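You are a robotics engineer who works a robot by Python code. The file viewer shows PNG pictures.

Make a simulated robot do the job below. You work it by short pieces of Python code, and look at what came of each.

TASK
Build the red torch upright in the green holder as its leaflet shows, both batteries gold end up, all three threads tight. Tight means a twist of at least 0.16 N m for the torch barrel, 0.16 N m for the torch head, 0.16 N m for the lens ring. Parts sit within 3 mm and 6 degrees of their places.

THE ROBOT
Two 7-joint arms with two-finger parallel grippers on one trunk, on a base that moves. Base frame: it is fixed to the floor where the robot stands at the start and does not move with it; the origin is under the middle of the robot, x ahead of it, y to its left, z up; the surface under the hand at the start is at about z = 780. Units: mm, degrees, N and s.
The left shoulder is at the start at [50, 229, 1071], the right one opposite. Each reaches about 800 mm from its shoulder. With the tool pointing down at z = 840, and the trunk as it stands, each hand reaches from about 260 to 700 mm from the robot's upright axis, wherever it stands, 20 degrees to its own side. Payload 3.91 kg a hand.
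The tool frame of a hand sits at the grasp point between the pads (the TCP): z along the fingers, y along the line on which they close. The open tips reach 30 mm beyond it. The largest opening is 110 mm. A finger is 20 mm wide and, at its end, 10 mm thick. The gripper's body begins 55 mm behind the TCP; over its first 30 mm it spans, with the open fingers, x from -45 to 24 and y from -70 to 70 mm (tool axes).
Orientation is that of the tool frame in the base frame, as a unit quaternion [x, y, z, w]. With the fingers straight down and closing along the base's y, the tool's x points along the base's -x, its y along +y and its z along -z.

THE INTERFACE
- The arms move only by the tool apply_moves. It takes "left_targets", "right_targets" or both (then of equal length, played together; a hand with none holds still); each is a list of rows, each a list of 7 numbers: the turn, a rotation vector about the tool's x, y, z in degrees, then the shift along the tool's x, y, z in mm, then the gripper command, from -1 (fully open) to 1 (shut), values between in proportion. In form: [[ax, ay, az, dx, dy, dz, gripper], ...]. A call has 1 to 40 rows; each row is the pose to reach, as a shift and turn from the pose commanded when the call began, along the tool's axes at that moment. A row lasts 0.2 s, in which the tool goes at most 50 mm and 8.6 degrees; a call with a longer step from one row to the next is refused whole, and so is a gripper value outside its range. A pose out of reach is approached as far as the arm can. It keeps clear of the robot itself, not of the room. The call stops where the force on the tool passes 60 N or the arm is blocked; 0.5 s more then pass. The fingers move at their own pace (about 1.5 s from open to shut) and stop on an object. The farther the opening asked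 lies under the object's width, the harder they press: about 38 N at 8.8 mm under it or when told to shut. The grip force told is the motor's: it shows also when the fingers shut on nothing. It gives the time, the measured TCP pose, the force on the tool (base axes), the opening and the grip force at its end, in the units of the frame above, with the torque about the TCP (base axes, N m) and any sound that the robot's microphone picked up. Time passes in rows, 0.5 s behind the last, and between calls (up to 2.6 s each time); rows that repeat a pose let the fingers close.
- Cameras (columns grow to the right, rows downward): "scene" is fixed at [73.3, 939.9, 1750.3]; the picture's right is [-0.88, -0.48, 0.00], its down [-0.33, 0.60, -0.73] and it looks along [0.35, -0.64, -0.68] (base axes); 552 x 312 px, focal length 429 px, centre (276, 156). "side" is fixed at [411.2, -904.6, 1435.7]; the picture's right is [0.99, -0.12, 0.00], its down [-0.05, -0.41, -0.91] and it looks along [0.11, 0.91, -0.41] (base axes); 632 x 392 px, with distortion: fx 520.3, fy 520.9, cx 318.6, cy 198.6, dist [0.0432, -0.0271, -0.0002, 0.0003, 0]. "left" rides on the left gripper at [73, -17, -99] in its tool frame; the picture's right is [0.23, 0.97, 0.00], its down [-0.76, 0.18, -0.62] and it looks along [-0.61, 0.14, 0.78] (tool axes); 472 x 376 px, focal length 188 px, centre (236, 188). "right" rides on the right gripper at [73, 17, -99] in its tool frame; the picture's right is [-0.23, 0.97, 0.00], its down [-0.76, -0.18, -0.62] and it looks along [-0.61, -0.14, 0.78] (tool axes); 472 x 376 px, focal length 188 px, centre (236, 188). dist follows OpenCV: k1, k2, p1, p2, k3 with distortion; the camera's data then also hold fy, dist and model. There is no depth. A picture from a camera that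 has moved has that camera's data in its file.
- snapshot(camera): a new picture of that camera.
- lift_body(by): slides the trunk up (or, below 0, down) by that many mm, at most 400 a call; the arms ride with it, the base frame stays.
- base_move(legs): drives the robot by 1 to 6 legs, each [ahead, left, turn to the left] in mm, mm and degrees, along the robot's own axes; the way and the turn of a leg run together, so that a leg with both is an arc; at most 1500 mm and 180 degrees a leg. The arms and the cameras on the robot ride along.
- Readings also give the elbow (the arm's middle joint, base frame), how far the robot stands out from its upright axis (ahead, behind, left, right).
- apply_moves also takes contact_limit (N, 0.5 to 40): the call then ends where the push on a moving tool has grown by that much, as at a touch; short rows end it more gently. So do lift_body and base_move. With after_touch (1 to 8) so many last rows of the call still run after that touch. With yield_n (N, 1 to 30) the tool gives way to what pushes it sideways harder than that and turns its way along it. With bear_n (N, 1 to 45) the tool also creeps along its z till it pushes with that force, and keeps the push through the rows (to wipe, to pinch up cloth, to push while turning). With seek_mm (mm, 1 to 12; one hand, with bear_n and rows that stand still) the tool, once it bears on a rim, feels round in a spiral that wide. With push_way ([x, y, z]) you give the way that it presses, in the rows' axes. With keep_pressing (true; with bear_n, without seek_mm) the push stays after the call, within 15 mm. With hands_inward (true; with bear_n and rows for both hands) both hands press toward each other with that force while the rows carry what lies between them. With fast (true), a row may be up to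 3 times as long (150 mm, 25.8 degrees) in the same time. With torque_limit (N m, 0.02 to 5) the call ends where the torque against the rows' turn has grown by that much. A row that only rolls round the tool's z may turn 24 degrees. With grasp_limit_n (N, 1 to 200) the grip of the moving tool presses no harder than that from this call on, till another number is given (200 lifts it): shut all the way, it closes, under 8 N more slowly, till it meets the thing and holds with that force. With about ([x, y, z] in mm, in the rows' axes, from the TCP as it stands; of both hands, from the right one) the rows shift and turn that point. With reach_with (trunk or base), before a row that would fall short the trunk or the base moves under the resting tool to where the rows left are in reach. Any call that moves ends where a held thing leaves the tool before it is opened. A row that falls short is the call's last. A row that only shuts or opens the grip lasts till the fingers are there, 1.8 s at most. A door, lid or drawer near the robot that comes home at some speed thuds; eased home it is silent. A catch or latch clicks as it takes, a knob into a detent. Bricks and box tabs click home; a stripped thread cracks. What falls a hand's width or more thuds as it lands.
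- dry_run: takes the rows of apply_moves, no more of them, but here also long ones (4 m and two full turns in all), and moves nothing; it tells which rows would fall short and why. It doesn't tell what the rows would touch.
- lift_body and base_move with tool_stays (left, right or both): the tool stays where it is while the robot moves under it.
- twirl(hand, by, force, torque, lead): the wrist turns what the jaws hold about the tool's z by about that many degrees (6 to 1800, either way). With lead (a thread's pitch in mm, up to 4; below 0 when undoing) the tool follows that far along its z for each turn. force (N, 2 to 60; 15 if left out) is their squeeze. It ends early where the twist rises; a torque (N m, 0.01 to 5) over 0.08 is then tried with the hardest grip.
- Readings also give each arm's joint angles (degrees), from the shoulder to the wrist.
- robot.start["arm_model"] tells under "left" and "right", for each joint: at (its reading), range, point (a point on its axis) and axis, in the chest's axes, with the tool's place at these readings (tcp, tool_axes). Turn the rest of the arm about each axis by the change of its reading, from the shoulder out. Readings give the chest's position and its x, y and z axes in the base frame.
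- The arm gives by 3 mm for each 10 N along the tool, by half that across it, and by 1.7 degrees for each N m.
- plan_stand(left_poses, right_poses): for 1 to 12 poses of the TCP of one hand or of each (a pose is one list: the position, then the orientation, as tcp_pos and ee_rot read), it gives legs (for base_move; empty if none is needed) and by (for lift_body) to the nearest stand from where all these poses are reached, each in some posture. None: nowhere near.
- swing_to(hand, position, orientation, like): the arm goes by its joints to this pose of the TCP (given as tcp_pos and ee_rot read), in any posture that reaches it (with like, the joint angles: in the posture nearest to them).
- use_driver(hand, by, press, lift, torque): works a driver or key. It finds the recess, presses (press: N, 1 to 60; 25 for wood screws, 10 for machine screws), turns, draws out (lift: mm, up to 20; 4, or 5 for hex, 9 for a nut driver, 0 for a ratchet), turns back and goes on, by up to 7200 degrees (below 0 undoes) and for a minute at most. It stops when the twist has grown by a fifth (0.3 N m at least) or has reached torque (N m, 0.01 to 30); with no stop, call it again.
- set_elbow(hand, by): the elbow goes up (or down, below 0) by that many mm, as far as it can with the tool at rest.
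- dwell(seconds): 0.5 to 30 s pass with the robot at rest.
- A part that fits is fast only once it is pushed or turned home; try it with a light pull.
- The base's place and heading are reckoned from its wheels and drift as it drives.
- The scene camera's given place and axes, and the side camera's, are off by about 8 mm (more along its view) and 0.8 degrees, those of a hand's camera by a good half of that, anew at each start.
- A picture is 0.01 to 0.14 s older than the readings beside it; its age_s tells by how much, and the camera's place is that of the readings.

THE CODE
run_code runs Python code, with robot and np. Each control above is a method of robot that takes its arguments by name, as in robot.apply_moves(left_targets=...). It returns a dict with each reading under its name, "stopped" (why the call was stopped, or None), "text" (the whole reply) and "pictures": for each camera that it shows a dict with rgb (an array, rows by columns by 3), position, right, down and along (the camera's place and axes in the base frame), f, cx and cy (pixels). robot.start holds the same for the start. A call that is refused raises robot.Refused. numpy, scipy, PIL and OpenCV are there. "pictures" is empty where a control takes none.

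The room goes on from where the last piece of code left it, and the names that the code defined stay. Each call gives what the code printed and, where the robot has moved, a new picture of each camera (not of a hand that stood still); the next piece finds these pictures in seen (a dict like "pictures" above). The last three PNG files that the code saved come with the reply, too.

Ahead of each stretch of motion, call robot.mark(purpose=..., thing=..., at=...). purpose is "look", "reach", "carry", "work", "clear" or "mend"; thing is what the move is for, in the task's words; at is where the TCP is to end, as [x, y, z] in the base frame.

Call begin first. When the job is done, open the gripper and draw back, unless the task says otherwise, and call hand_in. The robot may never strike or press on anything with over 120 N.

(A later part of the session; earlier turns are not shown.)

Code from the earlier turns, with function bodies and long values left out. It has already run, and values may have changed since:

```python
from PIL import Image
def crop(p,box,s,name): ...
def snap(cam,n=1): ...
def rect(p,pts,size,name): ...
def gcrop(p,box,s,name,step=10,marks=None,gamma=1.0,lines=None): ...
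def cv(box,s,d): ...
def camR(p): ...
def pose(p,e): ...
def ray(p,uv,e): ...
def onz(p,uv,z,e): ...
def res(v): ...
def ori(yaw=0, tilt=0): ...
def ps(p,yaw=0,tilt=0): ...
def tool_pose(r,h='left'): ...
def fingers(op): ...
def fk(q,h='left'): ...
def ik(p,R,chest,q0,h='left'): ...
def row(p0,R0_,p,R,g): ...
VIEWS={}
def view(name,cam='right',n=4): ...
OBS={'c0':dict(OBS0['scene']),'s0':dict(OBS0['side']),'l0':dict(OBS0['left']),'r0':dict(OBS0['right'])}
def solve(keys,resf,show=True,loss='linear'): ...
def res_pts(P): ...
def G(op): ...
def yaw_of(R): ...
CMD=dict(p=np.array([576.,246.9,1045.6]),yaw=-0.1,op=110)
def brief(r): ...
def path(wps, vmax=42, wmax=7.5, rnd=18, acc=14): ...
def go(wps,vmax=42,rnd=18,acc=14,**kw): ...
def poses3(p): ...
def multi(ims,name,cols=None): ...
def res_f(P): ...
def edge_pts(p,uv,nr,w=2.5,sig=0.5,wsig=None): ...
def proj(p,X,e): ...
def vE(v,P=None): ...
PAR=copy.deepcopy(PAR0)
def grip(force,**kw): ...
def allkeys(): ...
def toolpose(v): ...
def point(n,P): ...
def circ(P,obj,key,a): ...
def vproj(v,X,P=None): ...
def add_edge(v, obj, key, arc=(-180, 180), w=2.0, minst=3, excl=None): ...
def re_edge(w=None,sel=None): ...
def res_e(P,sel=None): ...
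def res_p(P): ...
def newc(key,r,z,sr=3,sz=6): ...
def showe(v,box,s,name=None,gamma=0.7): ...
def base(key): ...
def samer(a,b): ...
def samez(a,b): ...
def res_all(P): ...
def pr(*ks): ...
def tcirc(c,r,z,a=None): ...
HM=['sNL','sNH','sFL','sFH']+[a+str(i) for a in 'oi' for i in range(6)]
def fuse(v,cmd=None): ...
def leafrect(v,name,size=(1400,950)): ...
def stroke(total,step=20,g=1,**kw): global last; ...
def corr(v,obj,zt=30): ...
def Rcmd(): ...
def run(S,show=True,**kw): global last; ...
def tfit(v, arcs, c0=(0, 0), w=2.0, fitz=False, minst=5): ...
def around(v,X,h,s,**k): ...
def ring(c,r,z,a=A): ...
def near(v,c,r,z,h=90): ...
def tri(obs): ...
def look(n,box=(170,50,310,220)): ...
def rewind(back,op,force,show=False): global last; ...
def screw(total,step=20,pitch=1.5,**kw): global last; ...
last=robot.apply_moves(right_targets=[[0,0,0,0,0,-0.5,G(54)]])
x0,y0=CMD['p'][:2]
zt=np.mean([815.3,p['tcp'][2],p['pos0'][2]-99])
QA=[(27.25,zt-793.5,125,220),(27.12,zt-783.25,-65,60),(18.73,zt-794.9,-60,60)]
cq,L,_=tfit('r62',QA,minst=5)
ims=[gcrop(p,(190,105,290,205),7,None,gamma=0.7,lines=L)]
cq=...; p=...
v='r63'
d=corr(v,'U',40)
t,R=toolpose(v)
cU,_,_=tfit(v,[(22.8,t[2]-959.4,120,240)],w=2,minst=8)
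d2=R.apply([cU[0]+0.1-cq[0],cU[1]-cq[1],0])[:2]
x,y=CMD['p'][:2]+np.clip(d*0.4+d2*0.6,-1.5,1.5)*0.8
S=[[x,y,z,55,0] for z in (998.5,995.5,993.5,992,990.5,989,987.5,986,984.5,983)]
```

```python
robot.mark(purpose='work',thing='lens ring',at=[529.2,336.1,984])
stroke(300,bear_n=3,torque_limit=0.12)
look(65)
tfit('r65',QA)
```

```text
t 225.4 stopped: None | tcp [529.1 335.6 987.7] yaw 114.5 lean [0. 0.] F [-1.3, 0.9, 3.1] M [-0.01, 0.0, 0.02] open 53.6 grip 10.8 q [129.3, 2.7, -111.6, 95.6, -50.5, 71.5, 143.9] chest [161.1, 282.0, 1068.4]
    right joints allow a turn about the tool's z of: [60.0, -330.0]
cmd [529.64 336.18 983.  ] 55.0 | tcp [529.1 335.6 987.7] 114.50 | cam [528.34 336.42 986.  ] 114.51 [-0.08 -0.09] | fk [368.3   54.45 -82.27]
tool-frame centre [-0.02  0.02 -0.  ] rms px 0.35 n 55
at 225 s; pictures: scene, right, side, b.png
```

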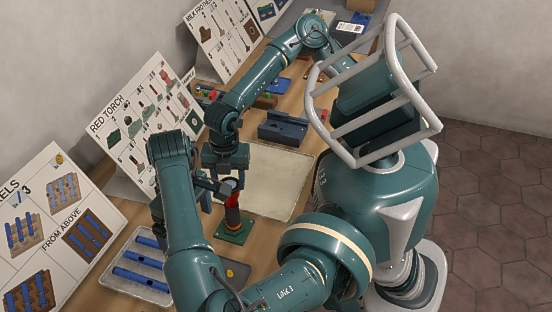

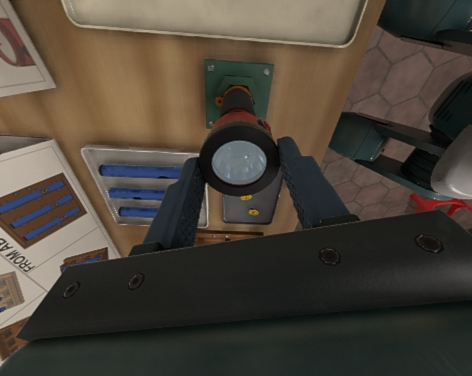

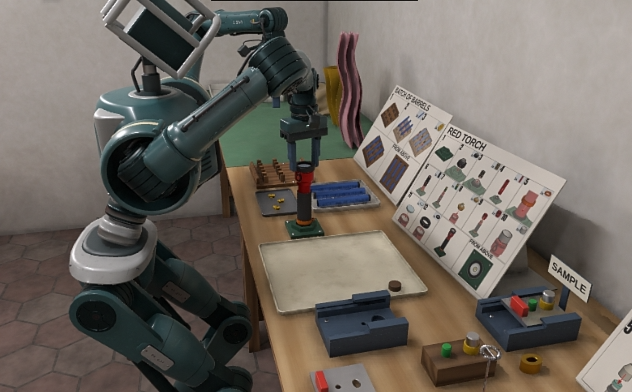

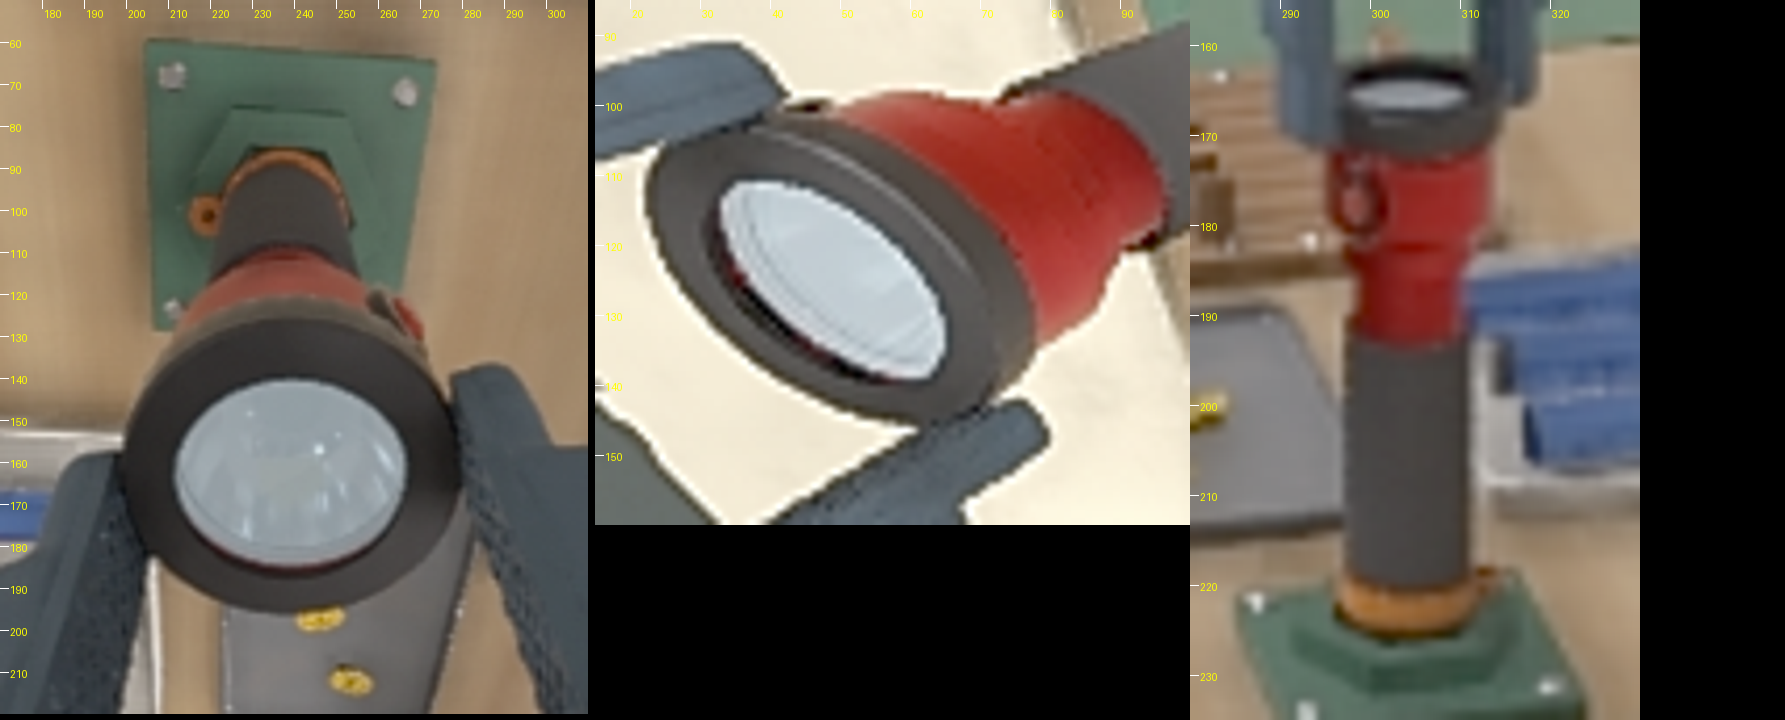

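```python
for back,fw in((300,280),(280,280)):
    rewind(back,64,10)
    if last['stopped'] or not 52.5<last['right_opening']<55.5: break
    screw(fw,step=18,torque_limit=0.12)
    if last['stopped']: break
look(66)
tfit('r66',QA,fitz=True)
```

```text
t 229.8 stopped: None | tcp [530.  337.4 986.7] yaw 54.8 lean [0.2  0.11] F [-0.8, -0.2, 0.2] M [-0.02, 0.05, 0.04] open 54.6 grip 8.8 q [100.2, 5.9, -81.1, 95.5, -78.9, 98.8, -143.7] chest [161.2, 282.0, 1068.2]
    right joints allow a turn about the tool's z of: [360.0, -30.0]
t 233.5 stopped: None | tcp [530.3 336.4 984.8] yaw 134.6 lean [0.19 0.17] F [-1.3, 0.2, 4.7] M [0.01, 0.05, 0.06] open 54.6 grip 8.6 q [125.3, 4.2, -107.7, 95.8, -55.1, 74.6, 126.4] chest [161.0, 282.0, 1068.6]
    right joints allow a turn about the tool's z of: [80.0, -310.0]
t 237.6 stopped: None | tcp [530.3 336.5 984.6] yaw 54.7 lean [-0.05 -0.15] F [0.1, 0.5, -1.6] M [0.0, 0.0, 0.04] open 54.3 grip 10.0 q [99.9, 5.9, -81.1, 95.6, -79.1, 98.9, -143.6] chest [160.8, 283.3, 1070.2]
    right joints allow a turn about the tool's z of: [360.0, -30.0]
t 241.2 stopped: None | tcp [528.8 335.5 984.9] yaw 134.6 lean [0.04 0.11] F [-0.3, -0.3, -0.2] M [-0.02, -0.04, 0.0] open 54.4 grip 9.6 q [125.2, 4.1, -107.7, 95.8, -55.2, 74.5, 126.4] chest [160.7, 283.4, 1069.7]
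    right joints allow a turn about the tool's z of: [80.0, -310.0]
cmd [529.64 336.18 983.  ] 55.0 | tcp [528.8 335.5 984.9] 134.61 | cam [529.31 335.89 983.43] 134.69 [ 0.09 -0.09] | fk [368.37  54.35 -84.85]
tool-frame centre [-0.5   0.11 -0.88] rms px 0.31 n 52
at 241 s; pictures: scene, right, side, b.png
```

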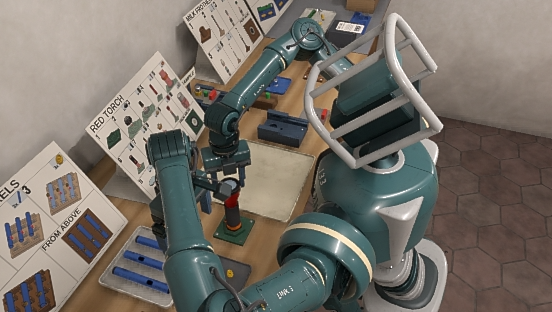

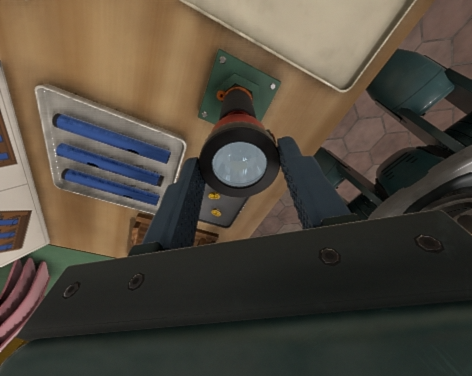

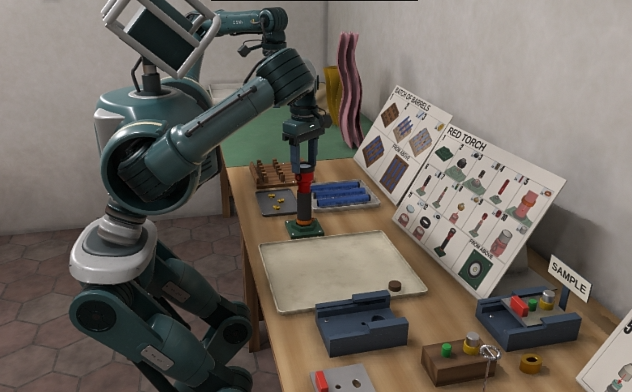

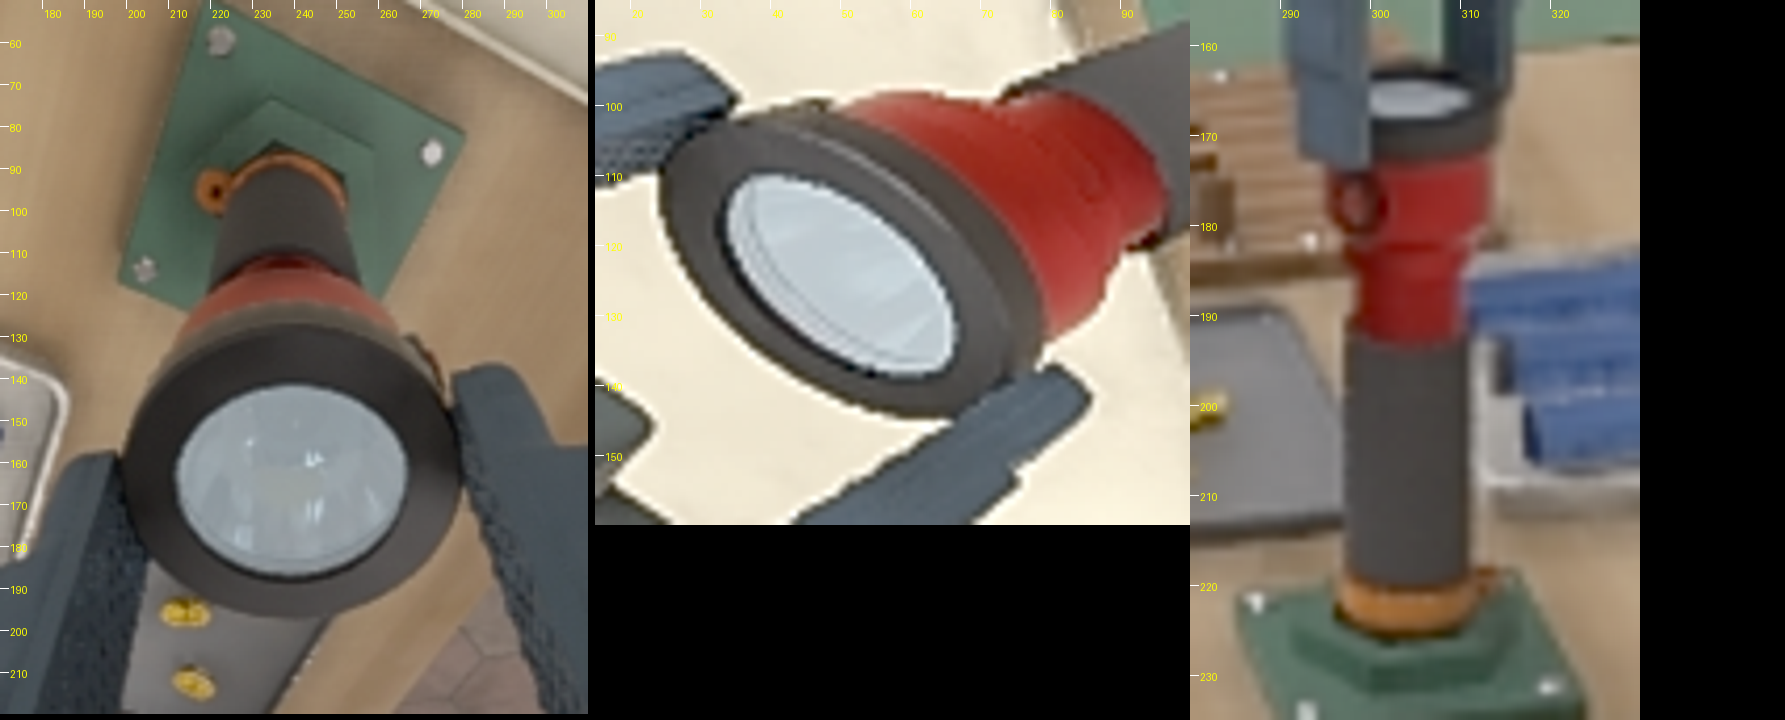

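```python
rewind(260,64,12)
if not last['stopped'] and 52.5<last['right_opening']<55.5:
    ang=np.cumsum([16]*10+[12,8]+[5]*18)
    last=robot.apply_moves(right_targets=[[0,0,float(a),0,0,float(1.5*a/360),1] for a in ang],torque_limit=0.12);brief(last)
look(67)
```

```text
t 245.6 stopped: None | tcp [528.8 335.6 984.8] yaw 35.0 lean [ 0.18 -0.18] F [0.5, -0.2, -0.1] M [0.0, 0.01, 0.03] open 54.5 grip 10.6 q [100.6, 6.1, -82.1, 95.8, -78.6, 97.9, -123.9] chest [160.8, 283.3, 1069.9]
    right joints allow a turn about the tool's z of: [340.0, -50.0]
t 249.6 stopped: stopped in row 18 (right hand): the torque grew by the amount asked; the commanded pose is now the measured one | tcp [528.8 335.7 982.7] yaw -165.9 lean [-0.11 -0.01] F [0.3, 0.0, -0.2] M [-0.03, -0.01, -0.03] open 54.5 grip 10.8 q [117.1, 6.0, -99.2, 95.8, -63.5, 81.9, 71.5] chest [162.7, 281.5, 1067.9]
    right joints allow a turn about the tool's z of: [140.0, -250.0]
    stopped in row 18 (right hand): the torque grew by the amount asked; the commanded pose is now the measured one
cmd [529.64 336.18 983.  ] 55.0 | tcp [528.8 335.7 982.7] -165.86 | cam [530.74 334.93 983.21] -165.95 [-0.01  0.04] | fk [367.86  54.44 -84.87]
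at 250 s; pictures: scene, right, side, b.png
```

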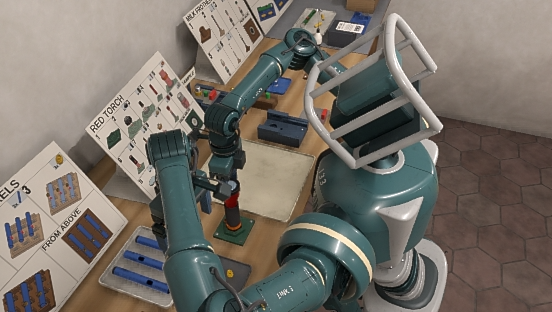

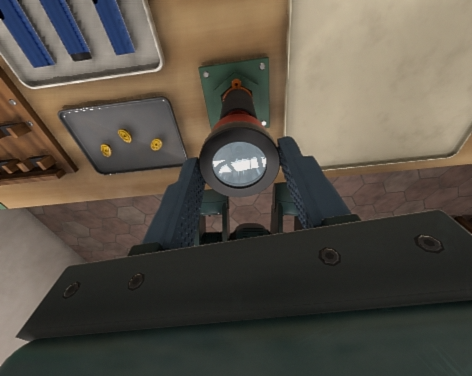

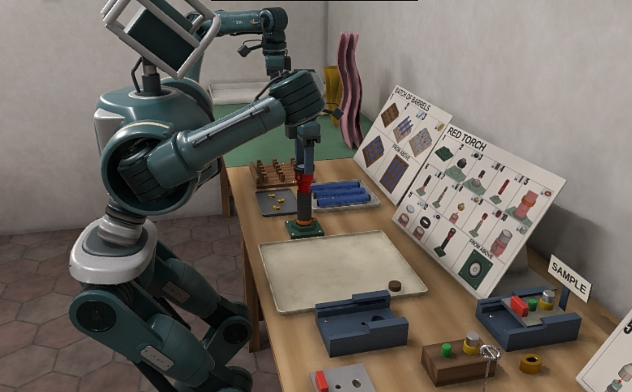

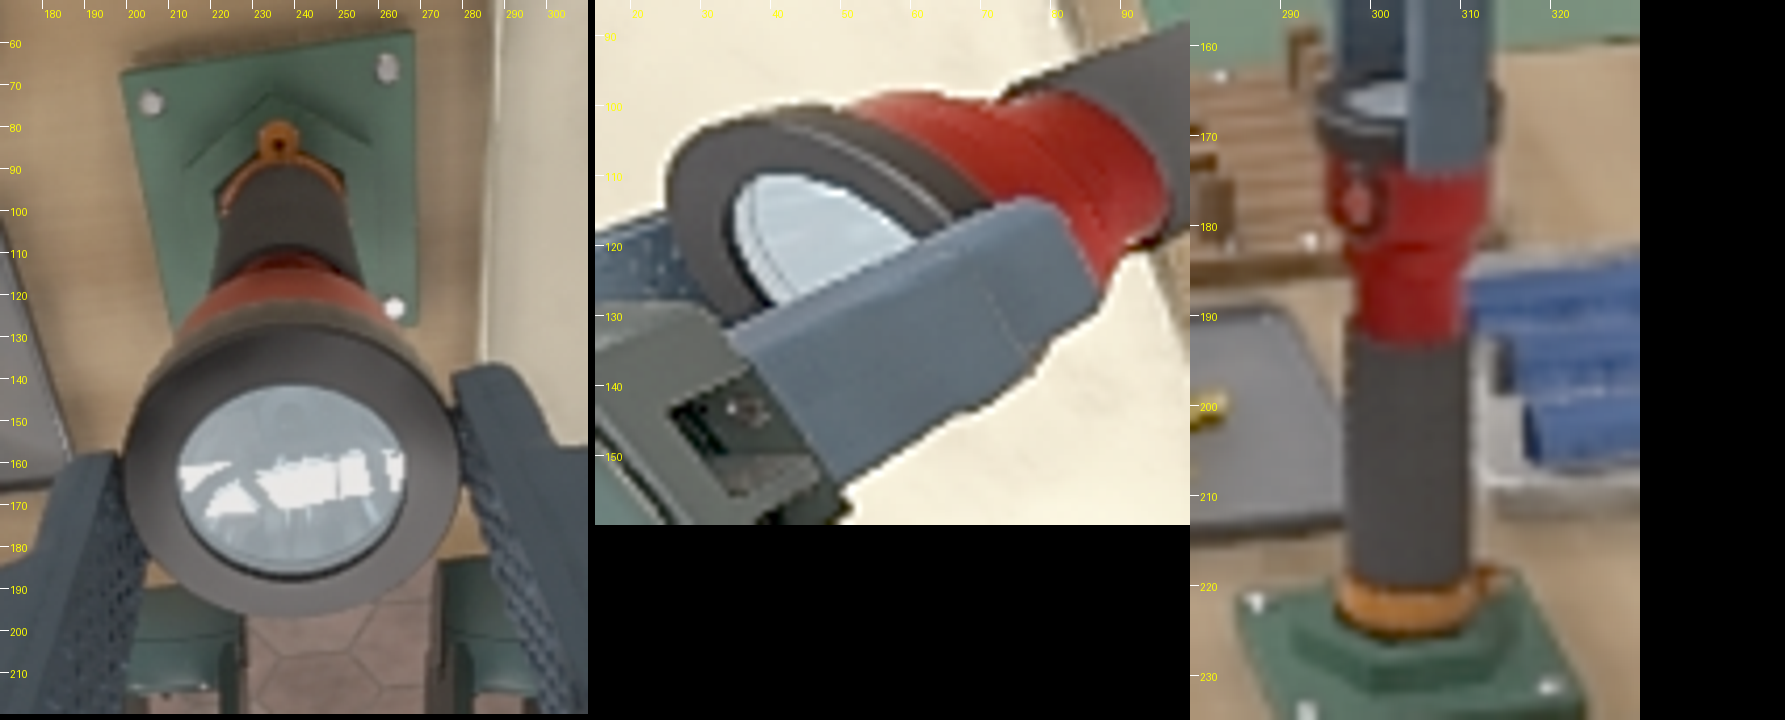

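```python
screw(8,step=2,grasp_limit_n=16,torque_limit=0.42)
```

```text
t 250.6 stopped: None | tcp [528.7 335.8 982.7] yaw -173.3 lean [-0.23 -0.01] F [0.2, 0.2, 0.6] M [-0.01, 0.01, 0.19] open 54.6 grip 15.0 q [117.8, 5.9, -100.0, 95.8, -62.7, 81.1, 78.5] chest [162.7, 281.5, 1067.9]
    right joints allow a turn about the tool's z of: [130.0, -250.0]
at 251 s; pictures: scene, right, side
```

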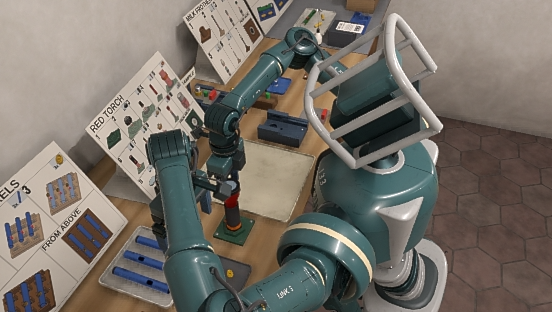

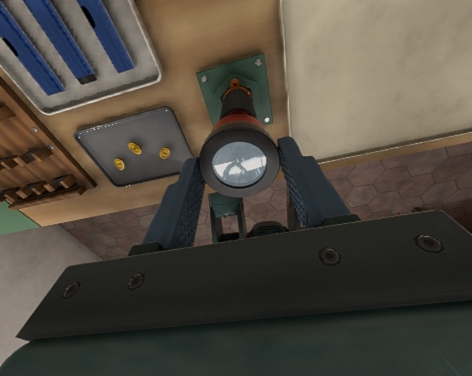

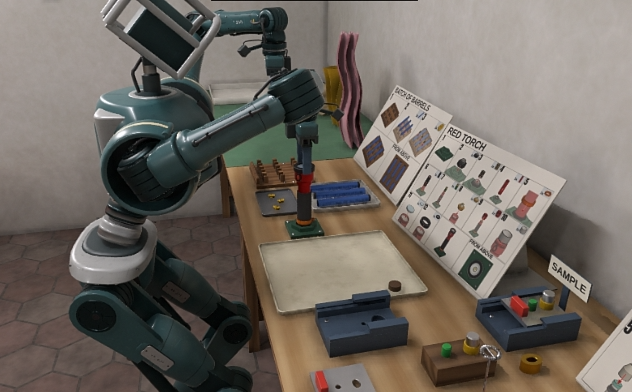

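```python
screw(5,step=1.7,torque_limit=0.2)
```

```text
t 251.4 stopped: None | tcp [528.5 335.8 982.6] yaw -178.1 lean [-0.    0.11] F [0.5, -0.3, 0.2] M [0.01, -0.02, 0.28] open 54.6 grip 15.0 q [118.4, 5.8, -100.6, 95.9, -62.3, 80.5, 83.2] chest [162.7, 281.5, 1067.9]
    right joints allow a turn about the tool's z of: [130.0, -260.0]
at 251 s; pictures: scene, right, side
```

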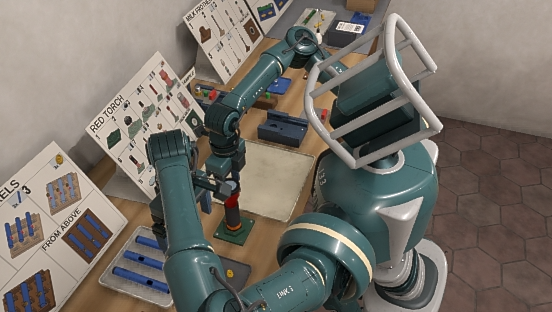

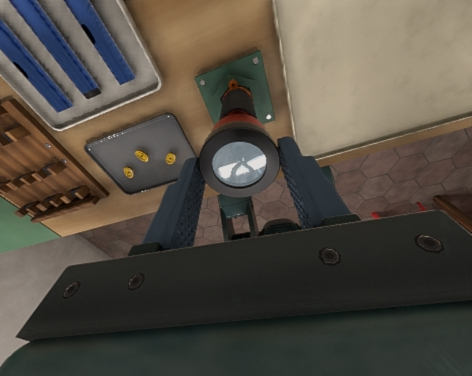

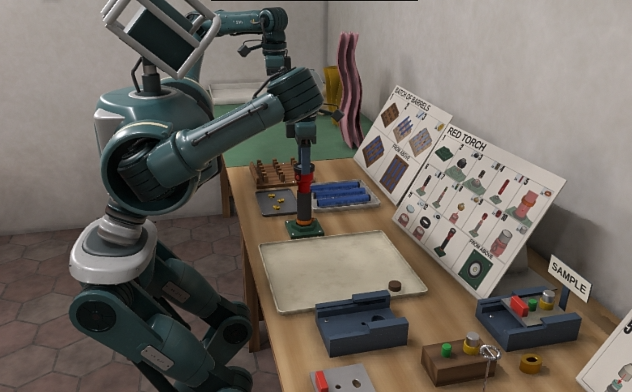

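```python
CMD.update(p=np.array([529.2,335.8,982.8]),yaw=-178.8,lean=(0,0),op=0)
robot.mark(purpose='clear',thing='lens ring',at=[535,210,1060])
S=[[529.2,335.8,982.8,-178.8,72]]
CMD['op']=72
S+=list(path([(529.2,335.8,1050,-178.8,90),(535,210,1060,-178.8,110)],rnd=12))
run(S)
view('r70');view('s70','side',12);view('l70','left',8);view('c70','scene',12)
U=np.array([529.1,336.1])
LV=[(27.2,963.3),(27.2,952.2),(20,915.8),(19,892.6),(20,812.8),(20,804.8)]
multi([gcrop(VIEWS['s70'],(275,150,335,245),9,None,gamma=0.7),gcrop(VIEWS['s70'],(275,150,335,245),9,None,gamma=0.7,lines=[near('s70',U,r,z) for r,z in LV]),gcrop(VIEWS['c70'],(205,165,265,250),9,None,gamma=0.7)],'fin1.png')
gcrop(VIEWS['l70'],(10,55,155,160),8,'fin2.png',gamma=0.7,lines=[near('l70',U,r,z,60) for r,z in LV])
df=[np.abs(VIEWS[a]['f32']/VIEWS[a]['f32'].mean()-VIEWS[b]['f32']/VIEWS[b]['f32'].mean()) for a,b in(('s70','s0'),('c70','c0'))]
multi([Image.fromarray(np.clip(d*300,0,255).astype(np.uint8)) for d in df],'fin3.png')
```

```text
8 rows
t 253.6 stopped: None | tcp [ 537.1  210.6 1061.1] yaw -178.5 lean [-0.    0.34] F [-0.1, -0.3, -0.2] M [-0.02, 0.0, 0.01] open 109.2 grip 0.1 q [125.2, 28.1, -97.0, 104.8, -57.6, 91.7, 73.7] chest [162.6, 281.6, 1067.8]
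    right joints allow a turn about the tool's z of: [130.0, -250.0]
at 254 s; pictures: scene, right, side, fin1.png, fin2.png, fin3.png
```

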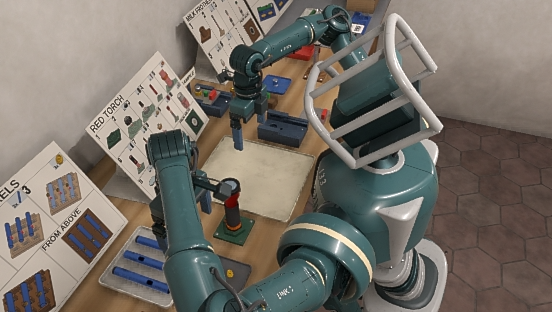

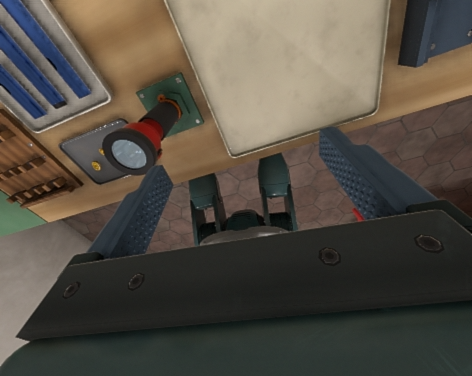

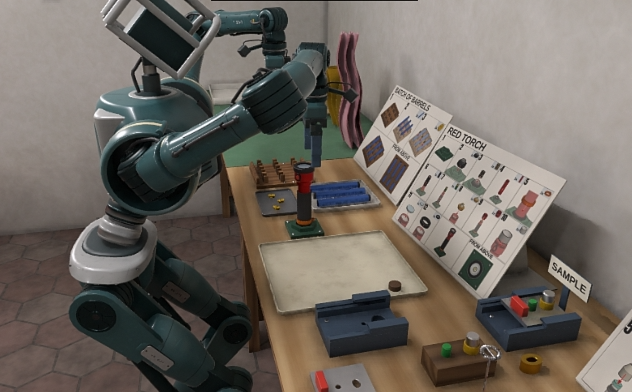

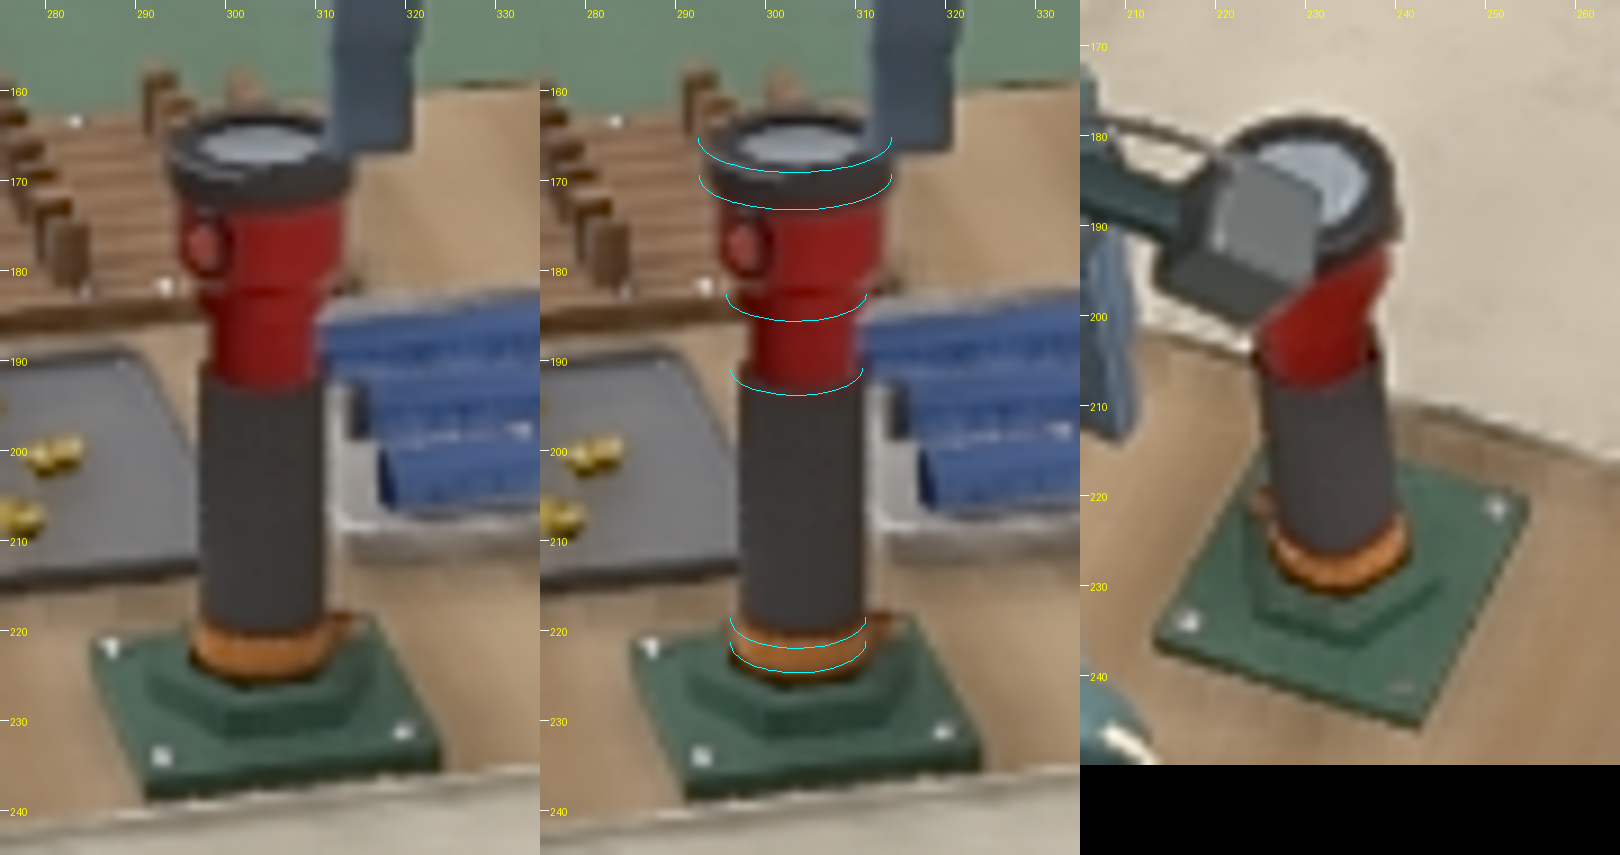

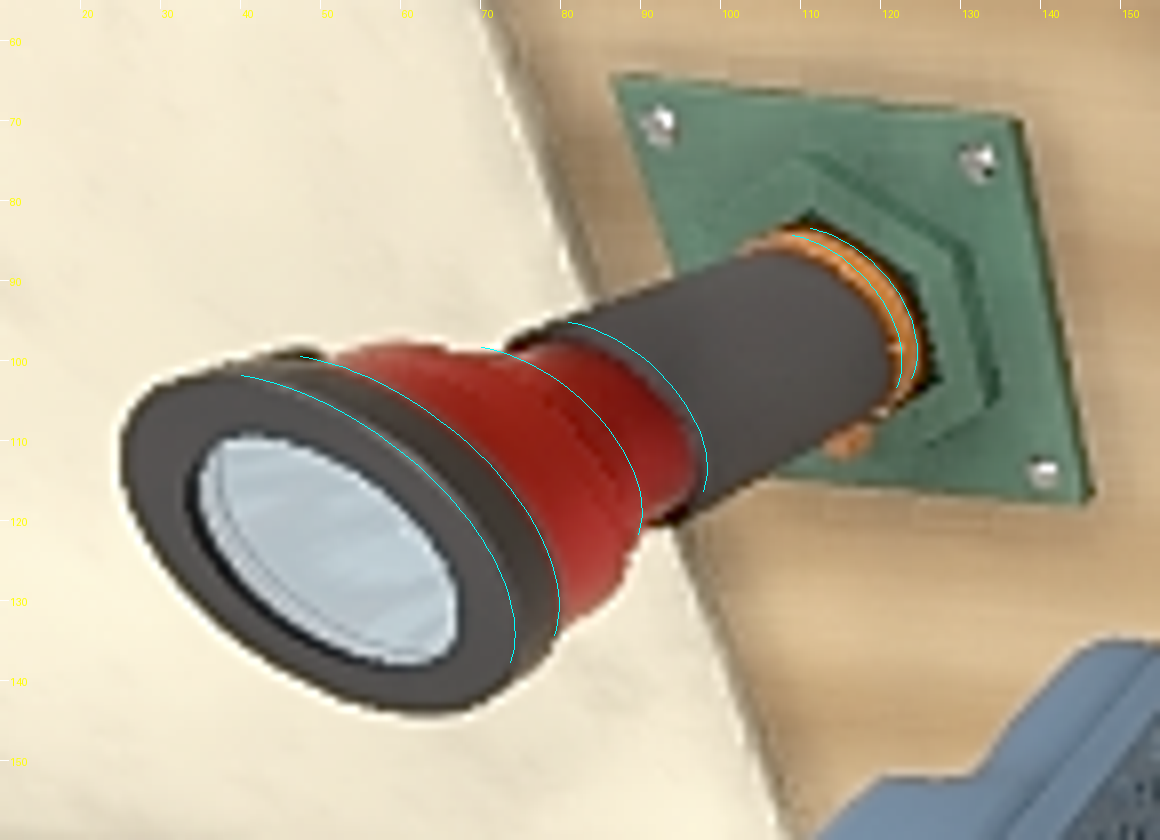

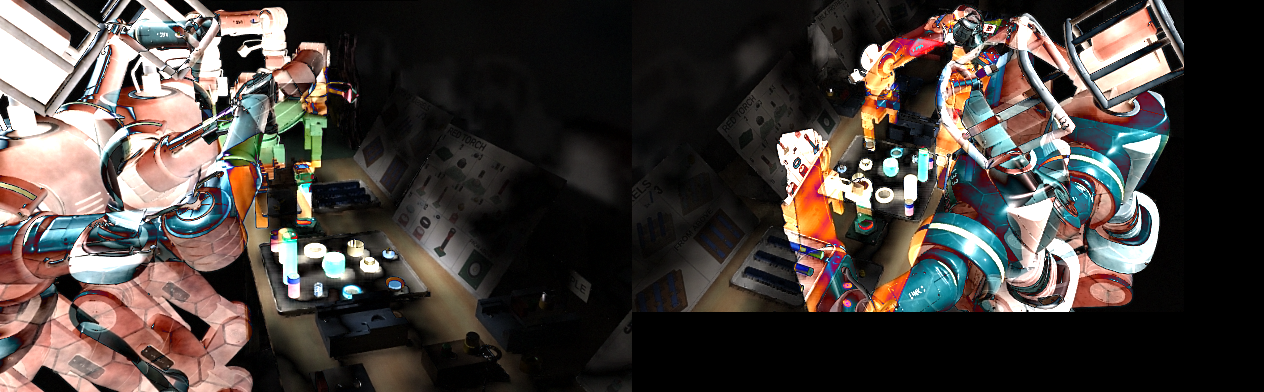

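Request:
hand_in()

```text
Handed in.
```

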